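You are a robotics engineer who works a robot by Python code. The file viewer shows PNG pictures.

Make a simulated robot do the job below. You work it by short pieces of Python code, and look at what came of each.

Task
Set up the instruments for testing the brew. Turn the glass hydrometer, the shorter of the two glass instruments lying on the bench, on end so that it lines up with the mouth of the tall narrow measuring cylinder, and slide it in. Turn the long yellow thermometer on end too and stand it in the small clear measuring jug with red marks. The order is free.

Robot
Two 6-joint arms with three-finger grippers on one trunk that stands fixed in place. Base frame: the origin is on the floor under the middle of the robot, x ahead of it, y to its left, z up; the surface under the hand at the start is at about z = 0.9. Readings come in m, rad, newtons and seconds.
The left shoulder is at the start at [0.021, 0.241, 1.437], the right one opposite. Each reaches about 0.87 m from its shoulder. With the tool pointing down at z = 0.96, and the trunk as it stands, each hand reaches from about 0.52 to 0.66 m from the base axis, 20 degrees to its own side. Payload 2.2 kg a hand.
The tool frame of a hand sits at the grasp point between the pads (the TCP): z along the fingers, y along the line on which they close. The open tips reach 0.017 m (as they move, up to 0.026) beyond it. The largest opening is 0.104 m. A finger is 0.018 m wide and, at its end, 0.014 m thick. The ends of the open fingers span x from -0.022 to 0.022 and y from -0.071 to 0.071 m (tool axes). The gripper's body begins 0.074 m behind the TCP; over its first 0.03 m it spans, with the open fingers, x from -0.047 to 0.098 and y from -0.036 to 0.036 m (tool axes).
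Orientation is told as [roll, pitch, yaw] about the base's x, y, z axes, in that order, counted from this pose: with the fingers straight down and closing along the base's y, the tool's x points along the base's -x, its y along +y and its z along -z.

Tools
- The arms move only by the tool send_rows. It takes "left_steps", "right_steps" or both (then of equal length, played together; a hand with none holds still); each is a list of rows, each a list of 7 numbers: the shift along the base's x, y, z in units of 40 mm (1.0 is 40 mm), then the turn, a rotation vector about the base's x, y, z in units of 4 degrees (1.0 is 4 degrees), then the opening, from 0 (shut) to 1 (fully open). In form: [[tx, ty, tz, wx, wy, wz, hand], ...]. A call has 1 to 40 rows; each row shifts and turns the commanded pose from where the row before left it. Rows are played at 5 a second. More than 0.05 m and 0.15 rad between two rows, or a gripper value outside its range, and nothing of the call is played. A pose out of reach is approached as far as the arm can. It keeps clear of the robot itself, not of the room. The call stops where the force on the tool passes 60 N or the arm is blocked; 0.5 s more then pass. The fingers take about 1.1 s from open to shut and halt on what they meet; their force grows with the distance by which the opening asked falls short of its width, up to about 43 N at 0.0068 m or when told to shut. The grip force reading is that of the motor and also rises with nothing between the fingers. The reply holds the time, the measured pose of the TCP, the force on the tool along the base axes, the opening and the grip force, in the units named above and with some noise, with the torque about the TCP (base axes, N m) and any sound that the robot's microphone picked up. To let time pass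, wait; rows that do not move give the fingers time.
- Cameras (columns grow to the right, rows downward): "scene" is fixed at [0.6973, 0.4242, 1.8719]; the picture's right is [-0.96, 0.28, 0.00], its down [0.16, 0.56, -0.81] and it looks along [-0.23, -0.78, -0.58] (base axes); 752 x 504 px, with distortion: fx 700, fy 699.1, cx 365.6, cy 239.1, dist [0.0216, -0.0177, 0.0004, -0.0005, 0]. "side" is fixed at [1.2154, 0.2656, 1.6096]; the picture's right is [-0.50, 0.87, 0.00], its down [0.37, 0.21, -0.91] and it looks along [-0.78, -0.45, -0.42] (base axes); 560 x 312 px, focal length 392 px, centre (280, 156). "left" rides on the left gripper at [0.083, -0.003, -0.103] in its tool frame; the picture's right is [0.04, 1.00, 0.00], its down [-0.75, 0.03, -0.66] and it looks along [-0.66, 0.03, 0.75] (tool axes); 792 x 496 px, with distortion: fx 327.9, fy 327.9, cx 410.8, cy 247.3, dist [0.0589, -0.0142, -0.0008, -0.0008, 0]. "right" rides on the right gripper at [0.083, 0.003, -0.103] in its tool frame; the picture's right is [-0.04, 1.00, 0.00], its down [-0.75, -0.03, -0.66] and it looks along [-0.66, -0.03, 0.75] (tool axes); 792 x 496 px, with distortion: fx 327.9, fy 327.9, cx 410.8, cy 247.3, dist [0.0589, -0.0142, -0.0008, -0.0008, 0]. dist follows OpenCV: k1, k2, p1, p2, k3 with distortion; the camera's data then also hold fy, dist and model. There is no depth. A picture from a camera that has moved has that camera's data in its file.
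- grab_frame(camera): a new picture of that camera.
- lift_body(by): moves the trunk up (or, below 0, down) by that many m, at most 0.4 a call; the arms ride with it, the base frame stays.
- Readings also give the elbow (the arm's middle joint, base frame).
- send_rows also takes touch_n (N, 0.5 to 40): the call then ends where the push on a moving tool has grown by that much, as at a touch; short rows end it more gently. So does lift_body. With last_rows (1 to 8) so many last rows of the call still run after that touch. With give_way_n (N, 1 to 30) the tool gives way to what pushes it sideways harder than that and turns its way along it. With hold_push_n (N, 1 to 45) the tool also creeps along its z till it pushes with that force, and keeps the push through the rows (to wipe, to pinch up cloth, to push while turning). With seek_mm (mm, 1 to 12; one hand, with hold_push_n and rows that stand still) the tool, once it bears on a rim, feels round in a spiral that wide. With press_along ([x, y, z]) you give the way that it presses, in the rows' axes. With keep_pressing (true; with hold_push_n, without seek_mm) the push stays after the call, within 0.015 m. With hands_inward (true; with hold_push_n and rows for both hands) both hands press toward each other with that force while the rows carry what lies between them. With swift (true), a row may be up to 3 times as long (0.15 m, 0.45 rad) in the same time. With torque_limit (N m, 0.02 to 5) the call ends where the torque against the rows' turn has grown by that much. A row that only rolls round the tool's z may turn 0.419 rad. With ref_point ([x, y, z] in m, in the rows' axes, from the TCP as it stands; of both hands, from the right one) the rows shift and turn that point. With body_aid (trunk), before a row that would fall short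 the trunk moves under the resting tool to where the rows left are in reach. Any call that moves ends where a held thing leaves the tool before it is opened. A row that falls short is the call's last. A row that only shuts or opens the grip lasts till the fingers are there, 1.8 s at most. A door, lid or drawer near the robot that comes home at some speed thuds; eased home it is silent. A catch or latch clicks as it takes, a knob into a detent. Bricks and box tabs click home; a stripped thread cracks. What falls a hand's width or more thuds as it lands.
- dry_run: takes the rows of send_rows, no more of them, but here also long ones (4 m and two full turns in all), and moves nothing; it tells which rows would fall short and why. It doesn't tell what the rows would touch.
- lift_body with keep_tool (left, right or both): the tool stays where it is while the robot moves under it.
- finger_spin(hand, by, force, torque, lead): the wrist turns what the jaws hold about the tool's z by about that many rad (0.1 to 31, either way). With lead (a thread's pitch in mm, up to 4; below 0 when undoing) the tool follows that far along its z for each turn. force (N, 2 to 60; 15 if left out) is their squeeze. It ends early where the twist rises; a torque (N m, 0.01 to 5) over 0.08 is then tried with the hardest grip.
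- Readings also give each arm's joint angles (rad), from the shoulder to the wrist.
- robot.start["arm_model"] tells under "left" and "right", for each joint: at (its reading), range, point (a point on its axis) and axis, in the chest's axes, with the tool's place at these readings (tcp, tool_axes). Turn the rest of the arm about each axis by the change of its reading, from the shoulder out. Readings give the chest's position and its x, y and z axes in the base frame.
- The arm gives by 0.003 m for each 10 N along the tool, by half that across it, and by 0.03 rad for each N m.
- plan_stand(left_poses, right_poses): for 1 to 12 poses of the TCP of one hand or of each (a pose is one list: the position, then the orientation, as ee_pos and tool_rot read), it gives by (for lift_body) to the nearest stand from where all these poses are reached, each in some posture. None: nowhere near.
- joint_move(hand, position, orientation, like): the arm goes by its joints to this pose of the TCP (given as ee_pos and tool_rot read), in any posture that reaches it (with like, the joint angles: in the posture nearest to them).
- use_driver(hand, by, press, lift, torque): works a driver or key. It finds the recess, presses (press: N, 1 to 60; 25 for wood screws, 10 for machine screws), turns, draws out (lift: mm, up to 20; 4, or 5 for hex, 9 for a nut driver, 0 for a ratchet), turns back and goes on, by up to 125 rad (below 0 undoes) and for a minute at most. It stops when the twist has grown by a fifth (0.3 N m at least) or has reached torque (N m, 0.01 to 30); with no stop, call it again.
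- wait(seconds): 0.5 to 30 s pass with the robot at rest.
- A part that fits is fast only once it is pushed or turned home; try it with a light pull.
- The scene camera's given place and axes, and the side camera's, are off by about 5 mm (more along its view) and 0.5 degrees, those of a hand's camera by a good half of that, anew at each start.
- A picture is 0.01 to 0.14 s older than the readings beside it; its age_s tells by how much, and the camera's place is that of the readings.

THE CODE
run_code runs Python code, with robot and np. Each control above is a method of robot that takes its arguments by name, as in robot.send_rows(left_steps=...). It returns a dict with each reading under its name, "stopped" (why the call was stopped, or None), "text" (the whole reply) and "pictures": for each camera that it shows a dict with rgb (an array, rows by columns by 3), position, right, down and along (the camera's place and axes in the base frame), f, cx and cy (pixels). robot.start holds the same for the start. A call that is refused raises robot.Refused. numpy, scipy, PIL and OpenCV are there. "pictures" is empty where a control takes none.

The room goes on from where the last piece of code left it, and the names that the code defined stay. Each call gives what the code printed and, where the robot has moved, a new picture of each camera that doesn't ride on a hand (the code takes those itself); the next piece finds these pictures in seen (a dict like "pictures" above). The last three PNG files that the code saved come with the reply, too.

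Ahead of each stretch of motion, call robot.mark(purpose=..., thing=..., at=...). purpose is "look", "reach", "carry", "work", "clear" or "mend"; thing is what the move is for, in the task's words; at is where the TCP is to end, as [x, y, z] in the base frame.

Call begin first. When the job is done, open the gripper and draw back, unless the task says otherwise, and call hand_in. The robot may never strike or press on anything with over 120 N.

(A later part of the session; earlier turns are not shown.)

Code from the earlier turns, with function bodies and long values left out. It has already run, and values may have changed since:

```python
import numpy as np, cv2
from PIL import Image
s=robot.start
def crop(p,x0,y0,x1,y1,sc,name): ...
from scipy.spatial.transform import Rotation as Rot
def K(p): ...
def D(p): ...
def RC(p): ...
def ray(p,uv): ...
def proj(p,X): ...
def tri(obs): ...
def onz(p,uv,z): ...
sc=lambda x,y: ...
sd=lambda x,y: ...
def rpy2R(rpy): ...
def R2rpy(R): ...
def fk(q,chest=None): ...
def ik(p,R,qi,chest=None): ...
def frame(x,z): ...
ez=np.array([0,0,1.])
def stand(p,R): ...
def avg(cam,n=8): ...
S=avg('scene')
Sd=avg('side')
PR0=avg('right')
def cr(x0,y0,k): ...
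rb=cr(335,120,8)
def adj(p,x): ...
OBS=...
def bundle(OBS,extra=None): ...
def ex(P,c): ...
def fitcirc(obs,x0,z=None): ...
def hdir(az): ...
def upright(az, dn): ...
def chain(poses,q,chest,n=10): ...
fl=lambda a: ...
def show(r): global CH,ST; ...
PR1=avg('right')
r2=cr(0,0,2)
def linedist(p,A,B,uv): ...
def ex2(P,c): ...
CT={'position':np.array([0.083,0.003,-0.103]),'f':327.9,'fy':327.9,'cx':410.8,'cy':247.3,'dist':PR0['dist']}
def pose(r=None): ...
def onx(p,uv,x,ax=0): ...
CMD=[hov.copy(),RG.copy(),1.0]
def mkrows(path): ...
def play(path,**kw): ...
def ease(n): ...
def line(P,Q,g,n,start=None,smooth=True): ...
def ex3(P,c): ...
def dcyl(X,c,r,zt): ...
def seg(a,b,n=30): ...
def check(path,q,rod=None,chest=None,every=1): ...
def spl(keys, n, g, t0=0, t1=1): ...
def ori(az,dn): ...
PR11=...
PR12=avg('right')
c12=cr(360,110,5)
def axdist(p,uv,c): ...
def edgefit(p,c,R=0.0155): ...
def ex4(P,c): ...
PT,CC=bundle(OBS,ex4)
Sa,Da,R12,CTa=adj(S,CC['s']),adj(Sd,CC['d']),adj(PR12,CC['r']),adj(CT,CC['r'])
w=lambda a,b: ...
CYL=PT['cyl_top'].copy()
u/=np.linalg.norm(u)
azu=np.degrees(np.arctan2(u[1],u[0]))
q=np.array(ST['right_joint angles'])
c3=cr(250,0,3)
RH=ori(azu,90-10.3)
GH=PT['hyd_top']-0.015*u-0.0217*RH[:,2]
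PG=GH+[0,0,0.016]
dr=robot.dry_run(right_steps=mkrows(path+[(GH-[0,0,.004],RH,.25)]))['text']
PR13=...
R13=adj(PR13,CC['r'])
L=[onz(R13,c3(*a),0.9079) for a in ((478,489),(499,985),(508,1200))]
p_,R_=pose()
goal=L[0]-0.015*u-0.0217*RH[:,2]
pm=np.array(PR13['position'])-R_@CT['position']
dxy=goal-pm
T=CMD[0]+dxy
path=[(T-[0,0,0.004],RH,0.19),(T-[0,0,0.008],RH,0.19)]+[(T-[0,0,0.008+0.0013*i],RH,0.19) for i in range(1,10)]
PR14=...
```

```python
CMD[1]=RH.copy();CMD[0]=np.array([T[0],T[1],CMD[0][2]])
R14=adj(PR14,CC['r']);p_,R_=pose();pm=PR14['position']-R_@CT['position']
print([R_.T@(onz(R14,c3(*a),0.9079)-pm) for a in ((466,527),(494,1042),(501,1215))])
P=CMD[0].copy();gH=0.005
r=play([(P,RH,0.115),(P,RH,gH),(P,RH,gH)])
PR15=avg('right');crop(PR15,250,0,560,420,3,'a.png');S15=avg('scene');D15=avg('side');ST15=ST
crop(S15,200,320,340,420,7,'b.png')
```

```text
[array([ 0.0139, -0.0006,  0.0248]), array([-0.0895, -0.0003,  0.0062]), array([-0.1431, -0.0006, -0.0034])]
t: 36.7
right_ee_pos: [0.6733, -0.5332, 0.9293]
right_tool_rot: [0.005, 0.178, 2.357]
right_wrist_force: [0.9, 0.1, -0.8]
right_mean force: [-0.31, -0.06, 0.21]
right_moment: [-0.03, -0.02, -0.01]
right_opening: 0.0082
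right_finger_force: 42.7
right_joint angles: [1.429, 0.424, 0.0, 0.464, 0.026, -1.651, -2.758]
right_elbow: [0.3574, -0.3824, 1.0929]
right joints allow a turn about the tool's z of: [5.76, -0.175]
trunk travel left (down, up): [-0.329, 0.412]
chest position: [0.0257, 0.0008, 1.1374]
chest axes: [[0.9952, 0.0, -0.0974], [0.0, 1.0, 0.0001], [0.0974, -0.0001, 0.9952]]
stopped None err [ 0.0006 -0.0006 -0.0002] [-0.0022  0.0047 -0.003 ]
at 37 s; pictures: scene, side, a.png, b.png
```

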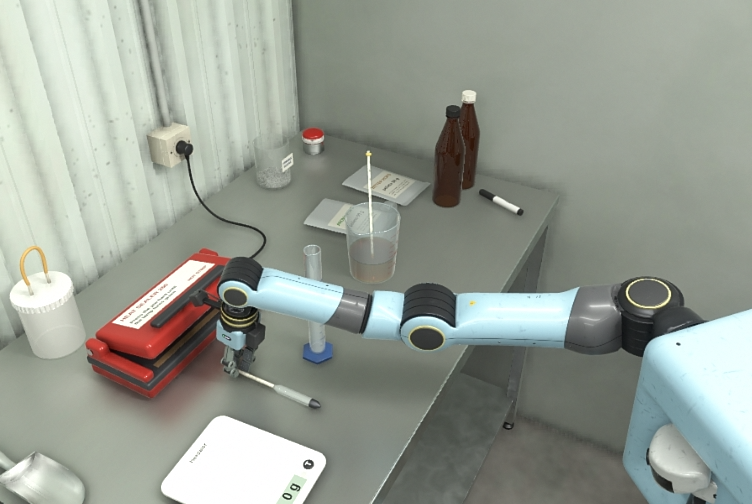

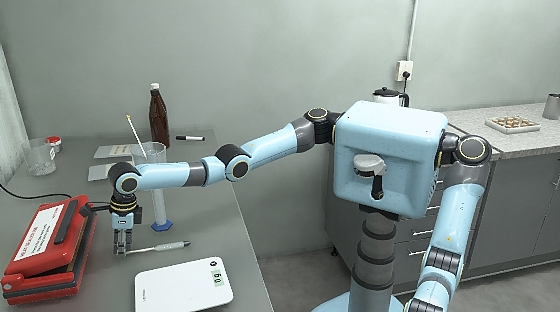

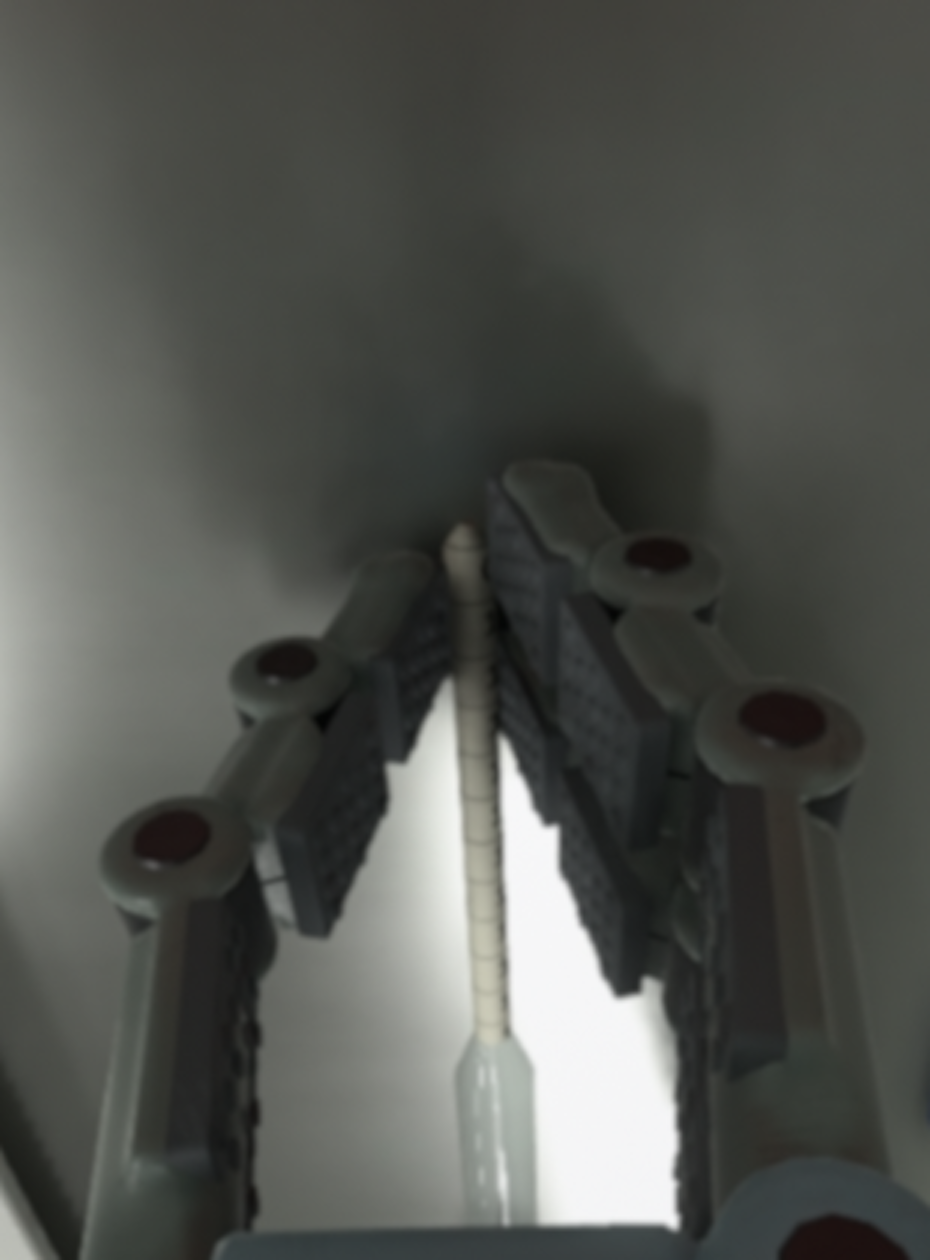

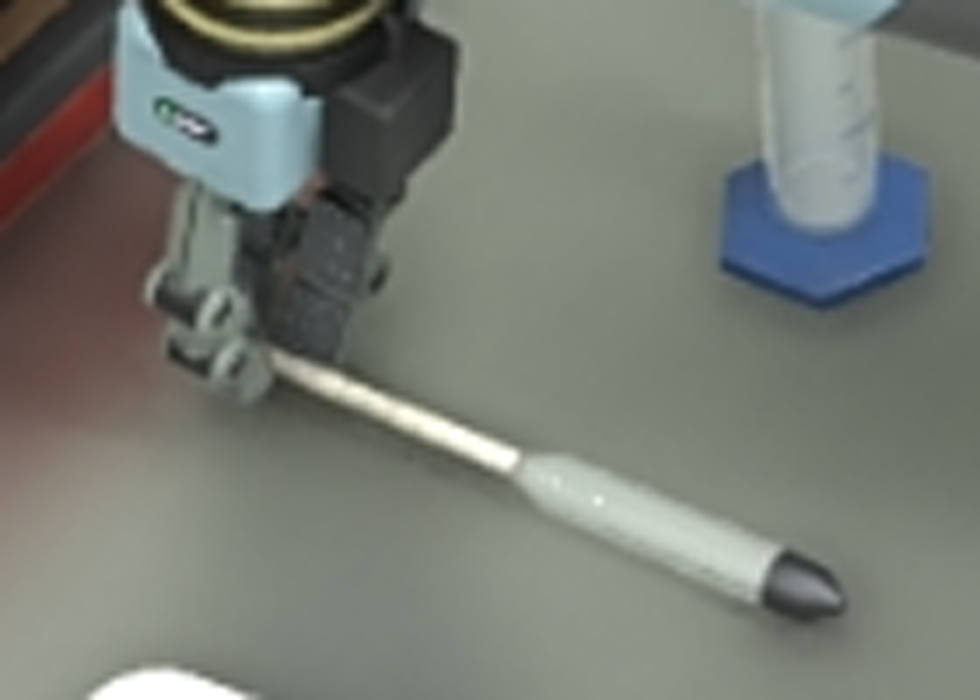

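```python
P=CMD[0].copy()
path=[(P+[0,0,z]-b*u,RH,gH) for z,b in ((0.003,0),(0.009,0.003),(0.016,0.011),(0.021,0.022),(0.024,0.031),(0.025,0.035))]
robot.mark(purpose='carry',thing='glass hydrometer',at=fl(CYL+[-0.015,0.015,0.025]))
r=play(path)
PR16=avg('right');crop(PR16,250,0,560,420,3,'a.png');S16=avg('scene');D16=avg('side')
crop(S16,200,320,360,420,7,'b.png')
p15,R15=pose(ST15);p15=PR15['position']-R15@CT['position']
HT=R15.T@(PT['hyd_tip']-p15);HP=R15.T@(PT['hyd_top']-p15);print(HT,HP)
p_,R_=pose();pm=PR16['position']-R_@CT['position'];print((proj(Sa,pm+R_@HT)[0]-[200,320]+.5)*7,(proj(Sa,PT['hyd_tip'])[0]-[200,320]+.5)*7)
CH0=(np.array(s['chest position']),np.array(s['chest axes']))
for by in (0,-0.08):
  for az in (-60,-45,-30):
    for dz in (0.015,-0.16):
        R=ori(az,-10.3);ch=(CH0[0]+[0,0,by],CH0[1]);qq,e=ik(CYL+[0,0,dz]-R@HT,R,[.3,.8,0,2.1,-.4,-1.2,-2.1],ch);print(by,az,dz,qq.round(2),round(e,4),fk(qq,ch)[2][3])
```

```text
t: 38.4
right_ee_pos: [0.648, -0.5068, 0.9549]
right_tool_rot: [0.005, 0.178, 2.357]
right_wrist_force: [0.1, 0.0, -0.3]
right_moment: [-0.02, -0.03, 0.0]
right_opening: 0.0082
right_finger_force: 42.7
right_joint angles: [1.262, 0.431, 0.0, 0.874, 0.098, -1.904, -2.704]
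right_elbow: [0.342, -0.3841, 1.0398]
right joints allow a turn about the tool's z of: [5.585, -0.175]
trunk travel left (down, up): [-0.329, 0.412]
chest position: [0.0257, 0.0007, 1.1374]
chest axes: [[0.9952, 0.0, -0.0974], [0.0, 1.0, 0.0002], [0.0974, -0.0002, 0.9952]]
stopped None err [0.0001 0.0011 0.0004] [-0.0022  0.0047 -0.003 ]
[-0.1818 -0.0009 -0.0105] [ 0.0165 -0.0015  0.0255]
[958.7527 588.4796] [845.0011 607.8501]
0 -60 0.015 [ 0.26  0.44  0.    1.97 -1.01 -1.21 -2.16] 0.0 [ 0.1292 -0.3882  1.1453]
0 -60 -0.16 [ 0.1   0.3   0.    1.62 -1.39 -1.05 -1.64] 0.0 [ 0.0828 -0.3428  1.1141]
0 -45 0.015 [ 0.08  0.74  0.    2.09 -0.72 -1.13 -1.99] 0.0 [ 0.0715 -0.4721  1.1869]
0 -45 -0.16 [-0.05  0.46  0.    1.74 -1.27 -0.85 -1.54] 0.0 [ 0.0348 -0.3936  1.1289]
0 -30 0.015 [-0.2   1.23  0.    2.13 -0.61 -1.05 -1.46] 0.0 [ 0.0275 -0.5645  1.319 ]
0 -30 -0.16 [-0.19  0.66  0.    1.77 -1.26 -0.68 -1.29] 0.0 [ 0.0006 -0.4514  1.1655]
-0.08 -60 0.015 [ 0.42  0.49  0.    2.04 -0.87 -1.3  -2.37] 0.0 [ 0.1715 -0.4016  1.0922]
-0.08 -60 -0.16 [ 0.14  0.37  0.    1.82 -1.2  -1.11 -1.89] 0.0 [ 0.0949 -0.364   1.0442]
-0.08 -45 0.015 [ 0.24  0.84  0.    2.16 -0.52 -1.26 -2.14] 0.0 [ 0.1048 -0.4967  1.1421]
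-0.08 -45 -0.16 [-0.02  0.58  0.    1.93 -1.   -0.97 -1.78] 0.0 [ 0.044  -0.4295  1.07  ]
-0.08 -30 0.015 [-0.17  1.57  0.    2.19 -0.36 -1.21 -1.34] 0.0065 [ 0.0514 -0.5843  1.3525]
-0.08 -30 -0.16 [-0.2   0.87  0.    1.96 -0.92 -0.82 -1.48] 0.0 [ 0.0062 -0.5027  1.1339]
at 38 s; pictures: scene, side, a.png, b.png
```

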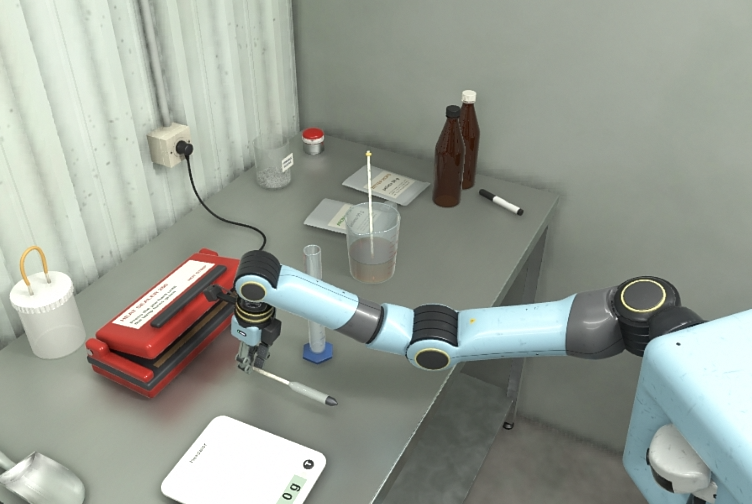

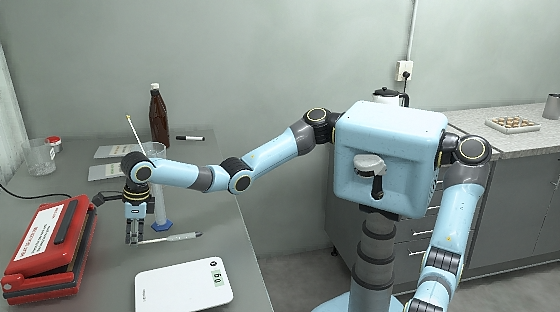

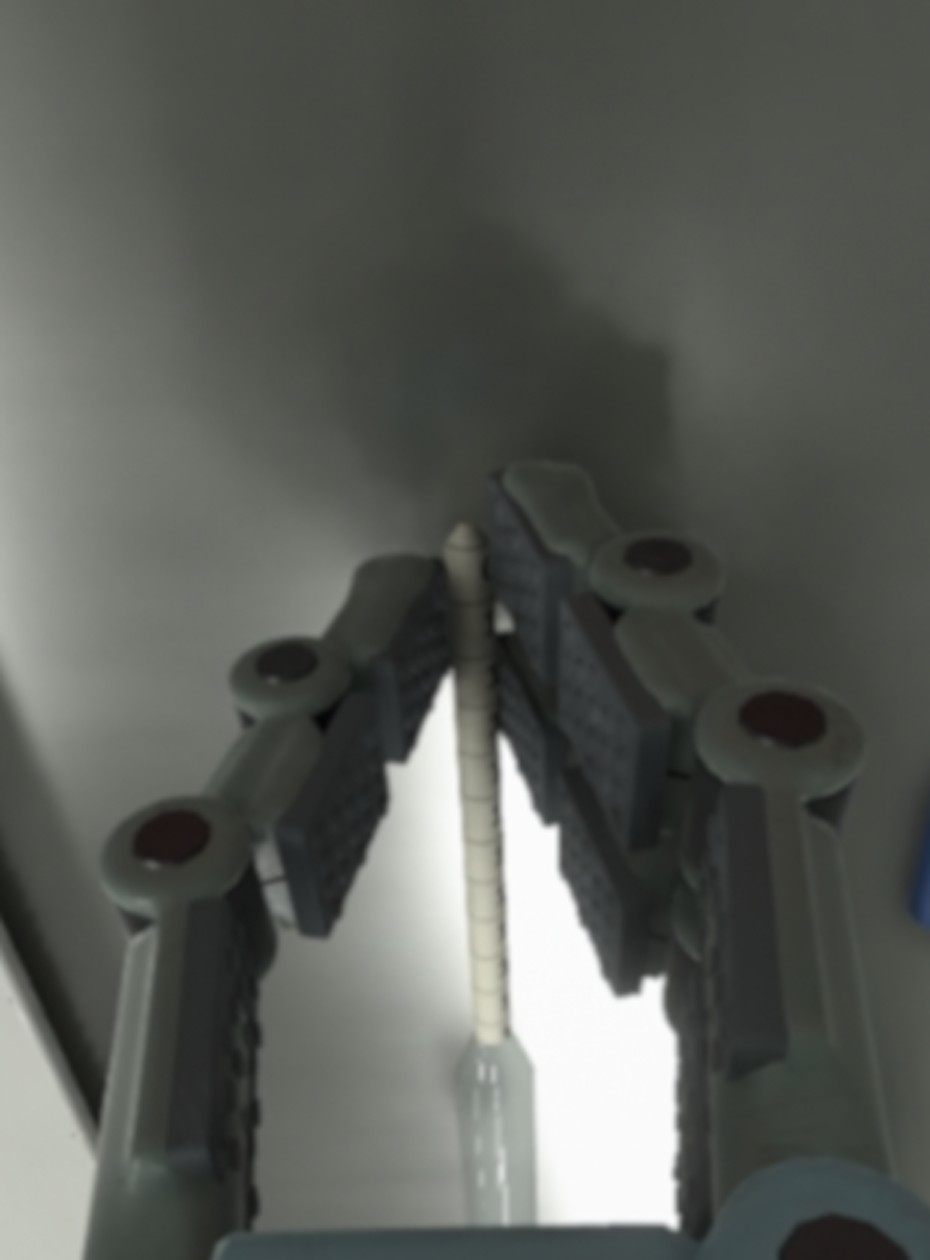

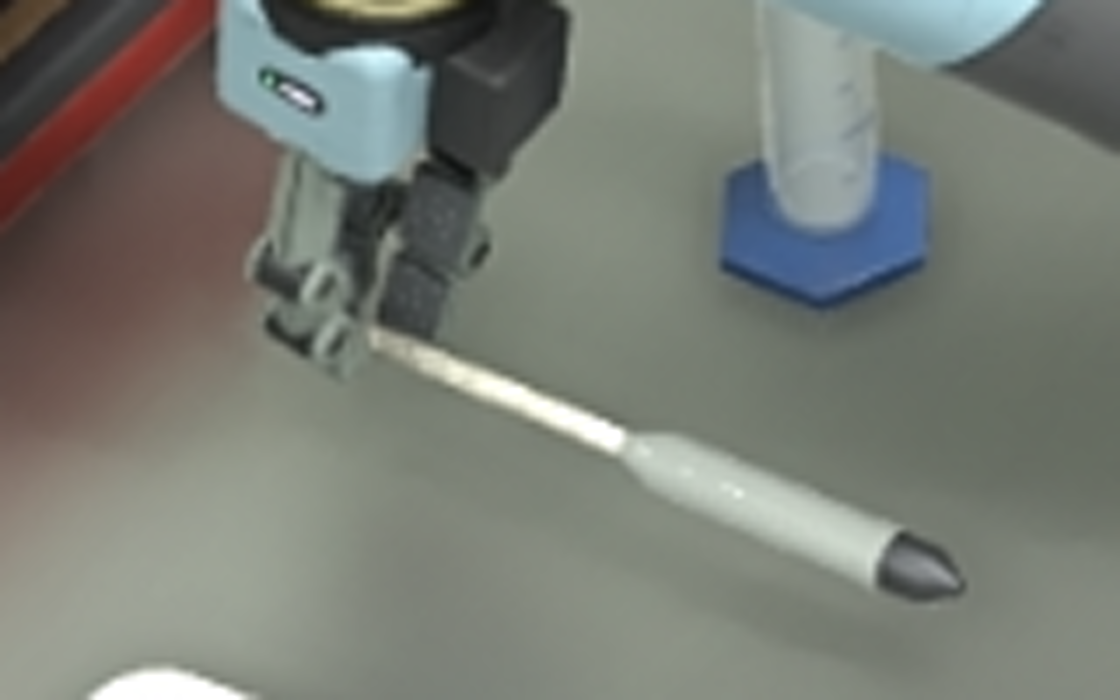

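```python
r=robot.lift_body(by=0.30);show(r);print(r['left_ee_pos'],r['stopped'])
CMD[0]=CMD[0]+[0,0,0.30];print(CMD[0],pose()[0],Rot.from_matrix(pose()[1]@CMD[1].T).as_rotvec())
PR17=avg('right');crop(PR17,250,0,560,420,3,'a.png')
def vertical(az,HT,HP):
    R=ori(az,-10.3);a=R@(HP-HT);a/=np.linalg.norm(a);return Rot.from_rotvec(np.cross(a,ez)).as_matrix()@R
RV=vertical(-47,HT,HP);tipE=CYL+[0,0,0.016]
tip0=CMD[0]+CMD[1]@HT;rv=Rot.from_matrix(RV@CMD[1].T).as_rotvec();path=[]
n=20
for t in 0.4*np.linspace(0,1,n+1)[1:]+0.6*ease(n):
    R=Rot.from_rotvec(rv*t).as_matrix()@CMD[1]
    P=CMD[0]+(tipE-RV@HT-CMD[0])*np.array([t,t,1-(1-t)**2.6]);path.append((P,R,gH))
q=np.array(ST['right_joint angles']);check(path,q,(HT,HP))
dr=robot.dry_run(right_steps=mkrows(path+[(path[-1][0]-[0,0,.175],RV,gH)]))['text'];print(dr)
```

```text
t: 42.8
right_ee_pos: [0.6494, -0.5062, 1.2548]
right_tool_rot: [-0.003, 0.177, 2.357]
right_wrist_force: [-0.3, -0.1, -0.1]
right_moment: [-0.02, -0.03, -0.02]
right_opening: 0.0082
right_finger_force: 42.9
right_joint angles: [1.292, 0.4, 0.0, 0.632, 0.044, -1.777, -2.721]
right_elbow: [0.3309, -0.375, 1.3793]
trunk travel left (down, up): [-0.629, 0.112]
chest position: [0.0009, 0.0008, 1.4367]
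chest axes: [[1.0, 0.0, -0.0034], [0.0, 1.0, 0.0002], [0.0034, -0.0002, 1.0]]
[0.6152, 0.2415, 1.1115] None
[ 0.6479 -0.5079  1.2545] [ 0.6494 -0.5062  1.2548] [ 0.004  -0.0001 -0.0016]
 0 P[ 0.644 -0.509  1.26 ] e0.000 dq0.11 q[ 1.24  0.41  0.74  0.04 -1.8  -2.72] st0.007/0.04 armcyl 0.174 elbz 1.36 tip[ 0.518 -0.381  1.231] cyl 0.134 jug 0.389
 1 P[ 0.64  -0.509  1.267] e0.000 dq0.13 q[ 1.18  0.41  0.87  0.05 -1.83 -2.71] st0.009/0.05 armcyl 0.177 elbz 1.35 tip[ 0.514 -0.383  1.229] cyl 0.134 jug 0.389
 2 P[ 0.634 -0.51   1.276] e0.000 dq0.13 q[ 1.12  0.42  1.01  0.04 -1.86 -2.69] st0.010/0.06 armcyl 0.180 elbz 1.33 tip[ 0.51  -0.386  1.226] cyl 0.133 jug 0.387
 3 P[ 0.627 -0.511  1.284] e0.000 dq0.13 q[ 1.06  0.43  1.14  0.04 -1.87 -2.68] st0.011/0.07 armcyl 0.183 elbz 1.31 tip[ 0.506 -0.389  1.223] cyl 0.132 jug 0.384
 4 P[ 0.619 -0.512  1.293] e0.000 dq0.13 q[ 1.    0.45  1.26  0.02 -1.87 -2.67] st0.012/0.08 armcyl 0.186 elbz 1.30 tip[ 0.503 -0.394  1.218] cyl 0.130 jug 0.381
 5 P[ 0.611 -0.514  1.302] e0.000 dq0.12 q[ 0.94  0.46  1.38  0.01 -1.86 -2.66] st0.012/0.09 armcyl 0.188 elbz 1.28 tip[ 0.5   -0.401  1.213] cyl 0.126 jug 0.375
 6 P[ 0.602 -0.515  1.31 ] e0.000 dq0.12 q[ 0.88  0.47  1.5  -0.01 -1.84 -2.64] st0.012/0.09 armcyl 0.190 elbz 1.27 tip[ 0.498 -0.408  1.207] cyl 0.122 jug 0.368
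 7 P[ 0.593 -0.516  1.318] e0.000 dq0.11 q[ 0.82  0.49  1.61 -0.04 -1.81 -2.62] st0.012/0.10 armcyl 0.191 elbz 1.25 tip[ 0.496 -0.417  1.2  ] cyl 0.115 jug 0.358
 8 P[ 0.584 -0.518  1.325] e0.000 dq0.10 q[ 0.75  0.51  1.71 -0.07 -1.76 -2.6 ] st0.012/0.10 armcyl 0.191 elbz 1.24 tip[ 0.496 -0.428  1.193] cyl 0.107 jug 0.347
 9 P[ 0.574 -0.519  1.33 ] e0.000 dq0.09 q[ 0.68  0.53  1.79 -0.11 -1.71 -2.57] st0.011/0.10 armcyl 0.190 elbz 1.23 tip[ 0.496 -0.439  1.187] cyl 0.097 jug 0.335
10 P[ 0.565 -0.521  1.335] e0.000 dq0.08 q[ 0.61  0.55  1.87 -0.15 -1.64 -2.54] st0.011/0.10 armcyl 0.188 elbz 1.21 tip[ 0.497 -0.451  1.181] cyl 0.085 jug 0.323
11 P[ 0.555 -0.522  1.338] e0.000 dq0.07 q[ 0.54  0.58  1.94 -0.2  -1.57 -2.49] st0.010/0.10 armcyl 0.185 elbz 1.20 tip[ 0.499 -0.464  1.175] cyl 0.073 jug 0.311
12 P[ 0.546 -0.524  1.341] e0.000 dq0.07 q[ 0.46  0.6   1.99 -0.26 -1.5  -2.44] st0.010/0.10 armcyl 0.181 elbz 1.20 tip[ 0.502 -0.477  1.171] cyl 0.059 jug 0.300
13 P[ 0.537 -0.525  1.343] e0.000 dq0.07 q[ 0.39  0.62  2.03 -0.32 -1.43 -2.38] st0.009/0.09 armcyl 0.177 elbz 1.19 tip[ 0.504 -0.49   1.167] cyl 0.046 jug 0.289
14 P[ 0.529 -0.526  1.344] e0.000 dq0.07 q[ 0.32  0.64  2.06 -0.4  -1.36 -2.32] st0.008/0.09 armcyl 0.173 elbz 1.19 tip[ 0.507 -0.502  1.165] cyl 0.033 jug 0.280
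15 P[ 0.522 -0.528  1.345] e0.000 dq0.08 q[ 0.26  0.66  2.07 -0.48 -1.3  -2.25] st0.008/0.08 armcyl 0.168 elbz 1.18 tip[ 0.509 -0.514  1.163] cyl 0.023 jug 0.272
16 P[ 0.515 -0.529  1.345] e0.000 dq0.08 q[ 0.21  0.67  2.08 -0.56 -1.24 -2.18] st0.007/0.07 armcyl 0.165 elbz 1.18 tip[ 0.512 -0.524  1.163] cyl 0.016 jug 0.265
17 P[ 0.509 -0.53   1.345] e0.000 dq0.08 q[ 0.17  0.68  2.08 -0.63 -1.2  -2.12] st0.006/0.06 armcyl 0.161 elbz 1.18 tip[ 0.514 -0.533  1.163] cyl 0.015 jug 0.260
18 P[ 0.504 -0.53   1.345] e0.000 dq0.07 q[ 0.13  0.69  2.08 -0.7  -1.17 -2.06] st0.005/0.05 armcyl 0.158 elbz 1.18 tip[ 0.516 -0.541  1.164] cyl 0.015 jug 0.256
19 P[ 0.501 -0.531  1.345] e0.000 dq0.05 q[ 0.11  0.7   2.08 -0.75 -1.14 -2.02] st0.004/0.04 armcyl 0.156 elbz 1.18 tip[ 0.517 -0.546  1.164] cyl 0.016 jug 0.253
every row is in reach
at 43 s; pictures: scene, side, a.png
```

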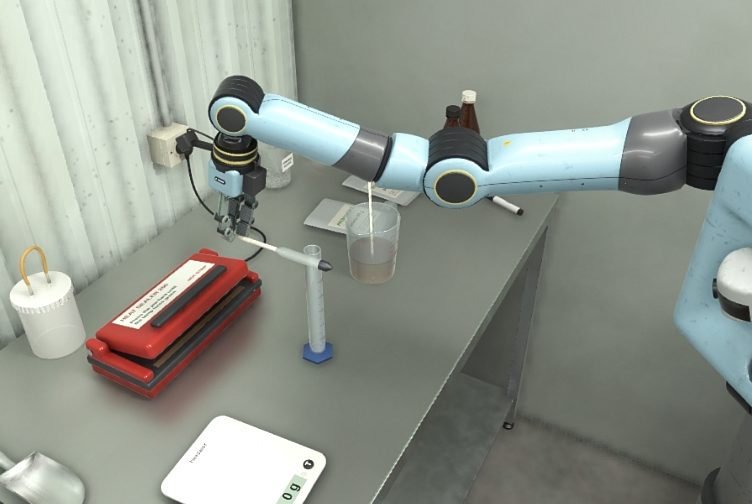

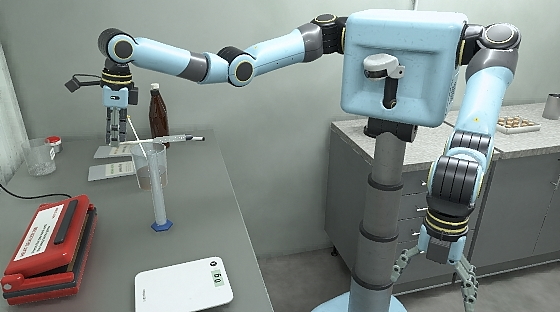

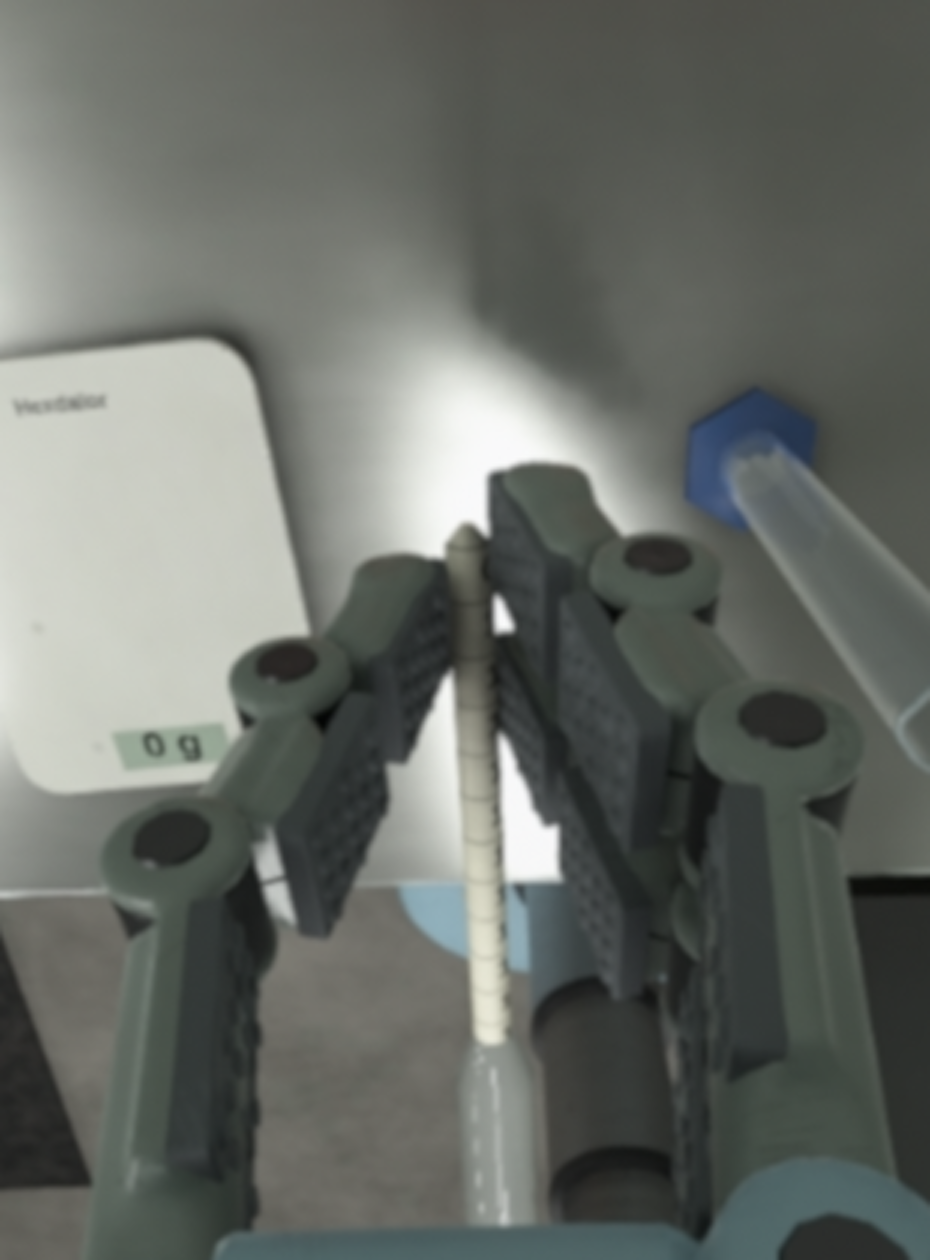

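```python
robot.mark(purpose='carry',thing='glass hydrometer',at=fl(path[-1][0]))
r=play(path)
PR18=avg('right');S18=avg('scene');D18=avg('side')
crop(PR17,470,120,610,290,6,'a.png')
A=cv2.resize(S18['rgb'][140:280,280:340],None,fx=8,fy=8,interpolation=cv2.INTER_CUBIC)
B_=cv2.resize(D18['rgb'][70:182,120:180],None,fx=10,fy=10,interpolation=cv2.INTER_CUBIC)
Image.fromarray(np.hstack([A,B_])).save('b.png')
crop(PR18,360,300,480,430,8,'c.png')
p_,R_=pose();pm=PR18['position']-R_@CT['position'];print(pm+R_@HT,pm+R_@HP,CYL)
for X in (pm+R_@HT,CYL): print((proj(Sa,X)[0]-[280,140]+.5)*8,(proj(Da,X)[0]-[120,70]+.5)*10+[480,0],(proj(adj(PR18,CC['r']),X)[0]-[360,300]+.5)*8)
print((proj(adj(PR17,CC['r']),[CYL,PT['cyl_base']])-[470,120]+.5)*6)
```

```text
t: 47.3
right_ee_pos: [0.5016, -0.5308, 1.3462]
right_tool_rot: [-3.139, 1.392, -0.813]
right_wrist_force: [-0.6, 0.3, -0.5]
right_moment: [0.0, 0.01, 0.02]
right_opening: 0.0082
right_finger_force: 42.7
right_joint angles: [0.108, 0.698, 0.0, 2.086, -0.747, -1.143, -2.023]
right_elbow: [0.0814, -0.4633, 1.1777]
right joints allow a turn about the tool's z of: [4.887, -0.873]
trunk travel left (down, up): [-0.629, 0.112]
chest position: [0.0005, 0.0009, 1.4368]
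chest axes: [[1.0, 0.0, -0.0031], [0.0, 1.0, 0.0001], [0.0031, -0.0001, 1.0]]
stopped None err [0.001  0.0001 0.001 ] [-0.0009  0.0027  0.0048]
[ 0.516  -0.5462  1.1651] [ 0.5166 -0.5461  1.3666] [ 0.5168 -0.5462  1.1485]
[258.5365 819.1159] [787.9608 769.474 ] [ 466.2071 1112.5985]
[258.7081 881.3395] [793.8681 824.4341] [ 465.4214 1210.6479]
[[614.5569 706.362 ]
 [184.3527 196.1445]]
at 47 s; pictures: scene, side, a.png, b.png, c.png
```

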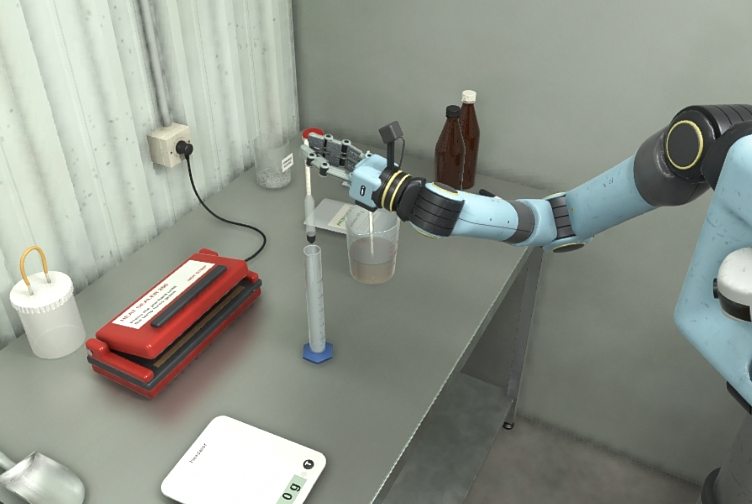

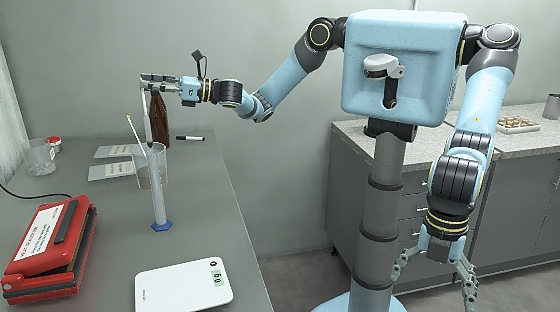

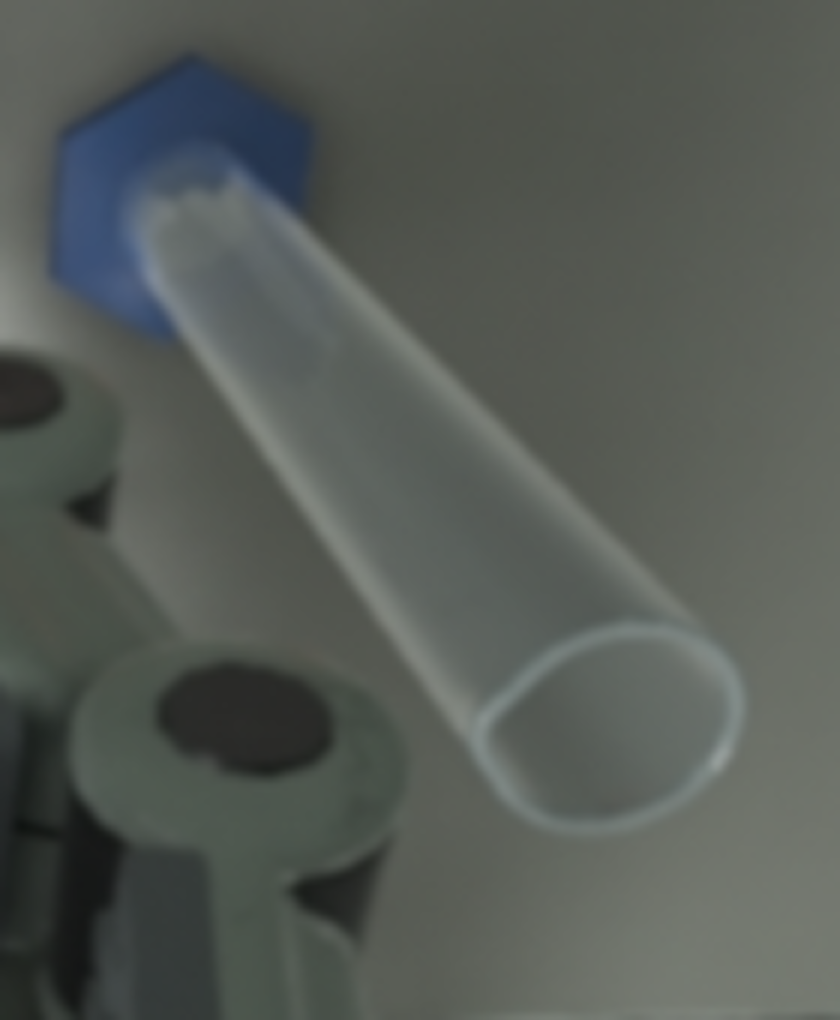

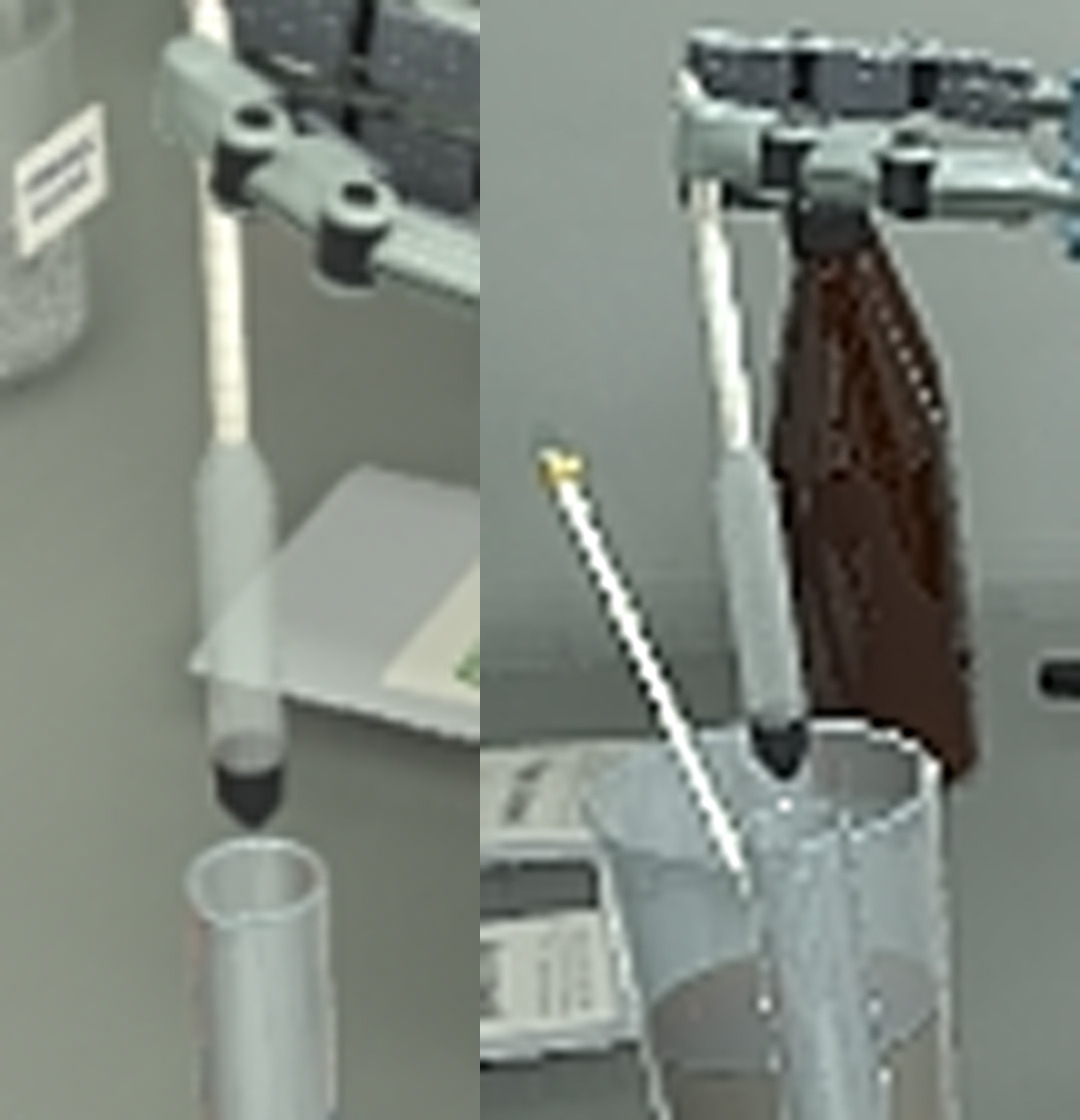

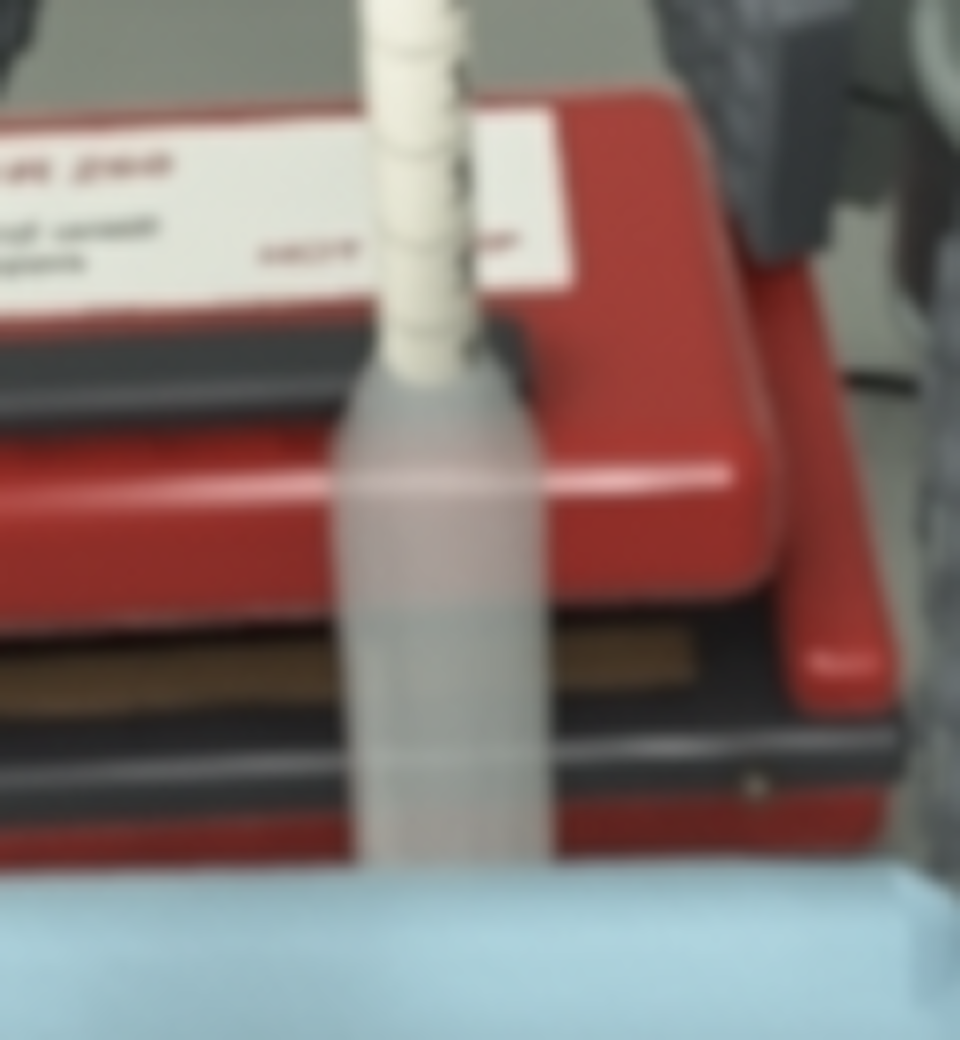

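```python
c17=cr(470,120,6);R17=adj(PR17,CC['r'])
rp17=[c17(*a) for a in ((575,641),(640,627),(705,647),(738,705),(715,768),(650,817),(585,828),(530,812))]
for z in (1.146,1.1485,1.151): print(fitcirc([(R17,a) for a in rp17],[.517,-.546,z,.014],z=z))
print('base',np.mean([onz(R17,c17(*a),0.903) for a in ((314,124),(48,275))],0),np.mean([onz(R17,c17(*a),0.903) for a in ((193,53),(166,344))],0))
sA=cr(280,140,8);dB=cr(120-48,70,10)
zt=(pm+R_@HT)[2]
print('tip',onz(Sa,sA(252,828),zt),onz(Da,dB(788,778),zt),tri([(Sa,sA(252,828)),(Da,dB(788,778))]))
print('neck',tri([(Sa,sA(231,438)),(Da,dB(739,448)),(adj(PR18,CC['r']),cr(360,300,8)(432,365))]))
print('mouth',onz(Sa,sA(258,880),CYL[2]),tri([(Sa,sA(258,880)),(R17,c17(620,728)),(adj(PR0,CC['r']),rb(181,892))]))
print('lateral scene',axdist(Sa,sA(250,780),CYL),axdist(Sa,sA(231,438),CYL),axdist(Sa,sA(258,880),CYL),'side',axdist(Da,dB(781,735),CYL),axdist(Da,dB(739,448),CYL),axdist(Da,dB(822,1050),CYL))
print('hand lateral',axdist(adj(PR18,CC['r']),cr(360,300,8)(455,850),CYL))
```

```text
(array([ 0.5117, -0.544 ,  1.146 ,  0.015 ]), np.float64(0.00038296366501890805))
(array([ 0.5136, -0.5441,  1.1485,  0.0148]), np.float64(0.00037869916435943896))
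(array([ 0.5156, -0.5442,  1.151 ,  0.0146]), np.float64(0.00037443487073828344))
base [ 0.5165 -0.5444  0.903 ] [ 0.5158 -0.5441  0.903 ]
tip [ 0.518  -0.5432  1.1651] [ 0.5204 -0.5414  1.1651] (array([ 0.5176, -0.5449,  1.1635]), [array([0.1, 0.2]), array([-0.1, -0.1])])
neck (array([ 0.5164, -0.5473,  1.2603]), [array([0.4, 0.8]), array([-0.2, -0.2]), array([ 0. , -1.5])])
mouth [ 0.5167 -0.5465  1.1485] (array([ 0.5162, -0.5453,  1.1503]), [array([ 0.4, -0.5]), array([-0.6, -1.3]), array([0.5, 0. ])])
lateral scene 0.0005444056607583437 0.00045620667845748915 3.507224525788084e-05 side -0.00010480554803563755 0.00010202227021245268 0.0010424139853594083
hand lateral -0.0008515825582266224
at 47 s; pictures: none, as the robot has not moved
```

```python
P=CMD[0]+[-0.0007,0.0007,0];dz=1.177-pm[2];n=34
path=[(P+[0,0,dz*i/n],RV,gH) for i in range(1,n+1)]
robot.mark(purpose='carry',thing='glass hydrometer',at=fl(path[-1][0]))
r=play(path,touch_n=3.0)
PR19=avg('right');S19=avg('scene');D19=avg('side')
A=cv2.resize(S19['rgb'][215:375,280:350],None,fx=7,fy=7,interpolation=cv2.INTER_CUBIC)
A0=cv2.resize(S18['rgb'][215:375,280:350],None,fx=7,fy=7,interpolation=cv2.INTER_CUBIC)
B_=cv2.resize(D19['rgb'][125:237,130:190],None,fx=10,fy=10,interpolation=cv2.INTER_CUBIC)
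Image.fromarray(np.hstack([A0,A,B_])).save('b.png')
crop(PR19,330,140,510,380,5,'c.png')
```

```text
t: 54.5
right_ee_pos: [0.5001, -0.5316, 1.1749]
right_tool_rot: [-3.141, 1.39, -0.815]
right_wrist_force: [-0.3, -0.4, -0.4]
right_moment: [-0.01, -0.02, -0.01]
right_opening: 0.0082
right_finger_force: 43.0
right_joint angles: [-0.038, 0.449, 0.0, 1.752, -1.251, -0.887, -1.583]
right_elbow: [0.0384, -0.3896, 1.1289]
right joints allow a turn about the tool's z of: [4.538, -1.396]
trunk travel left (down, up): [-0.629, 0.112]
chest position: [0.0004, 0.0008, 1.4368]
chest axes: [[1.0, 0.0, -0.0031], [0.0, 1.0, 0.0001], [0.0031, -0.0001, 1.0]]
stopped None err [ 0.0002 -0.0014 -0.0014] [-0.0026  0.0016  0.0047]
at 55 s; pictures: scene, side, b.png, c.png
```

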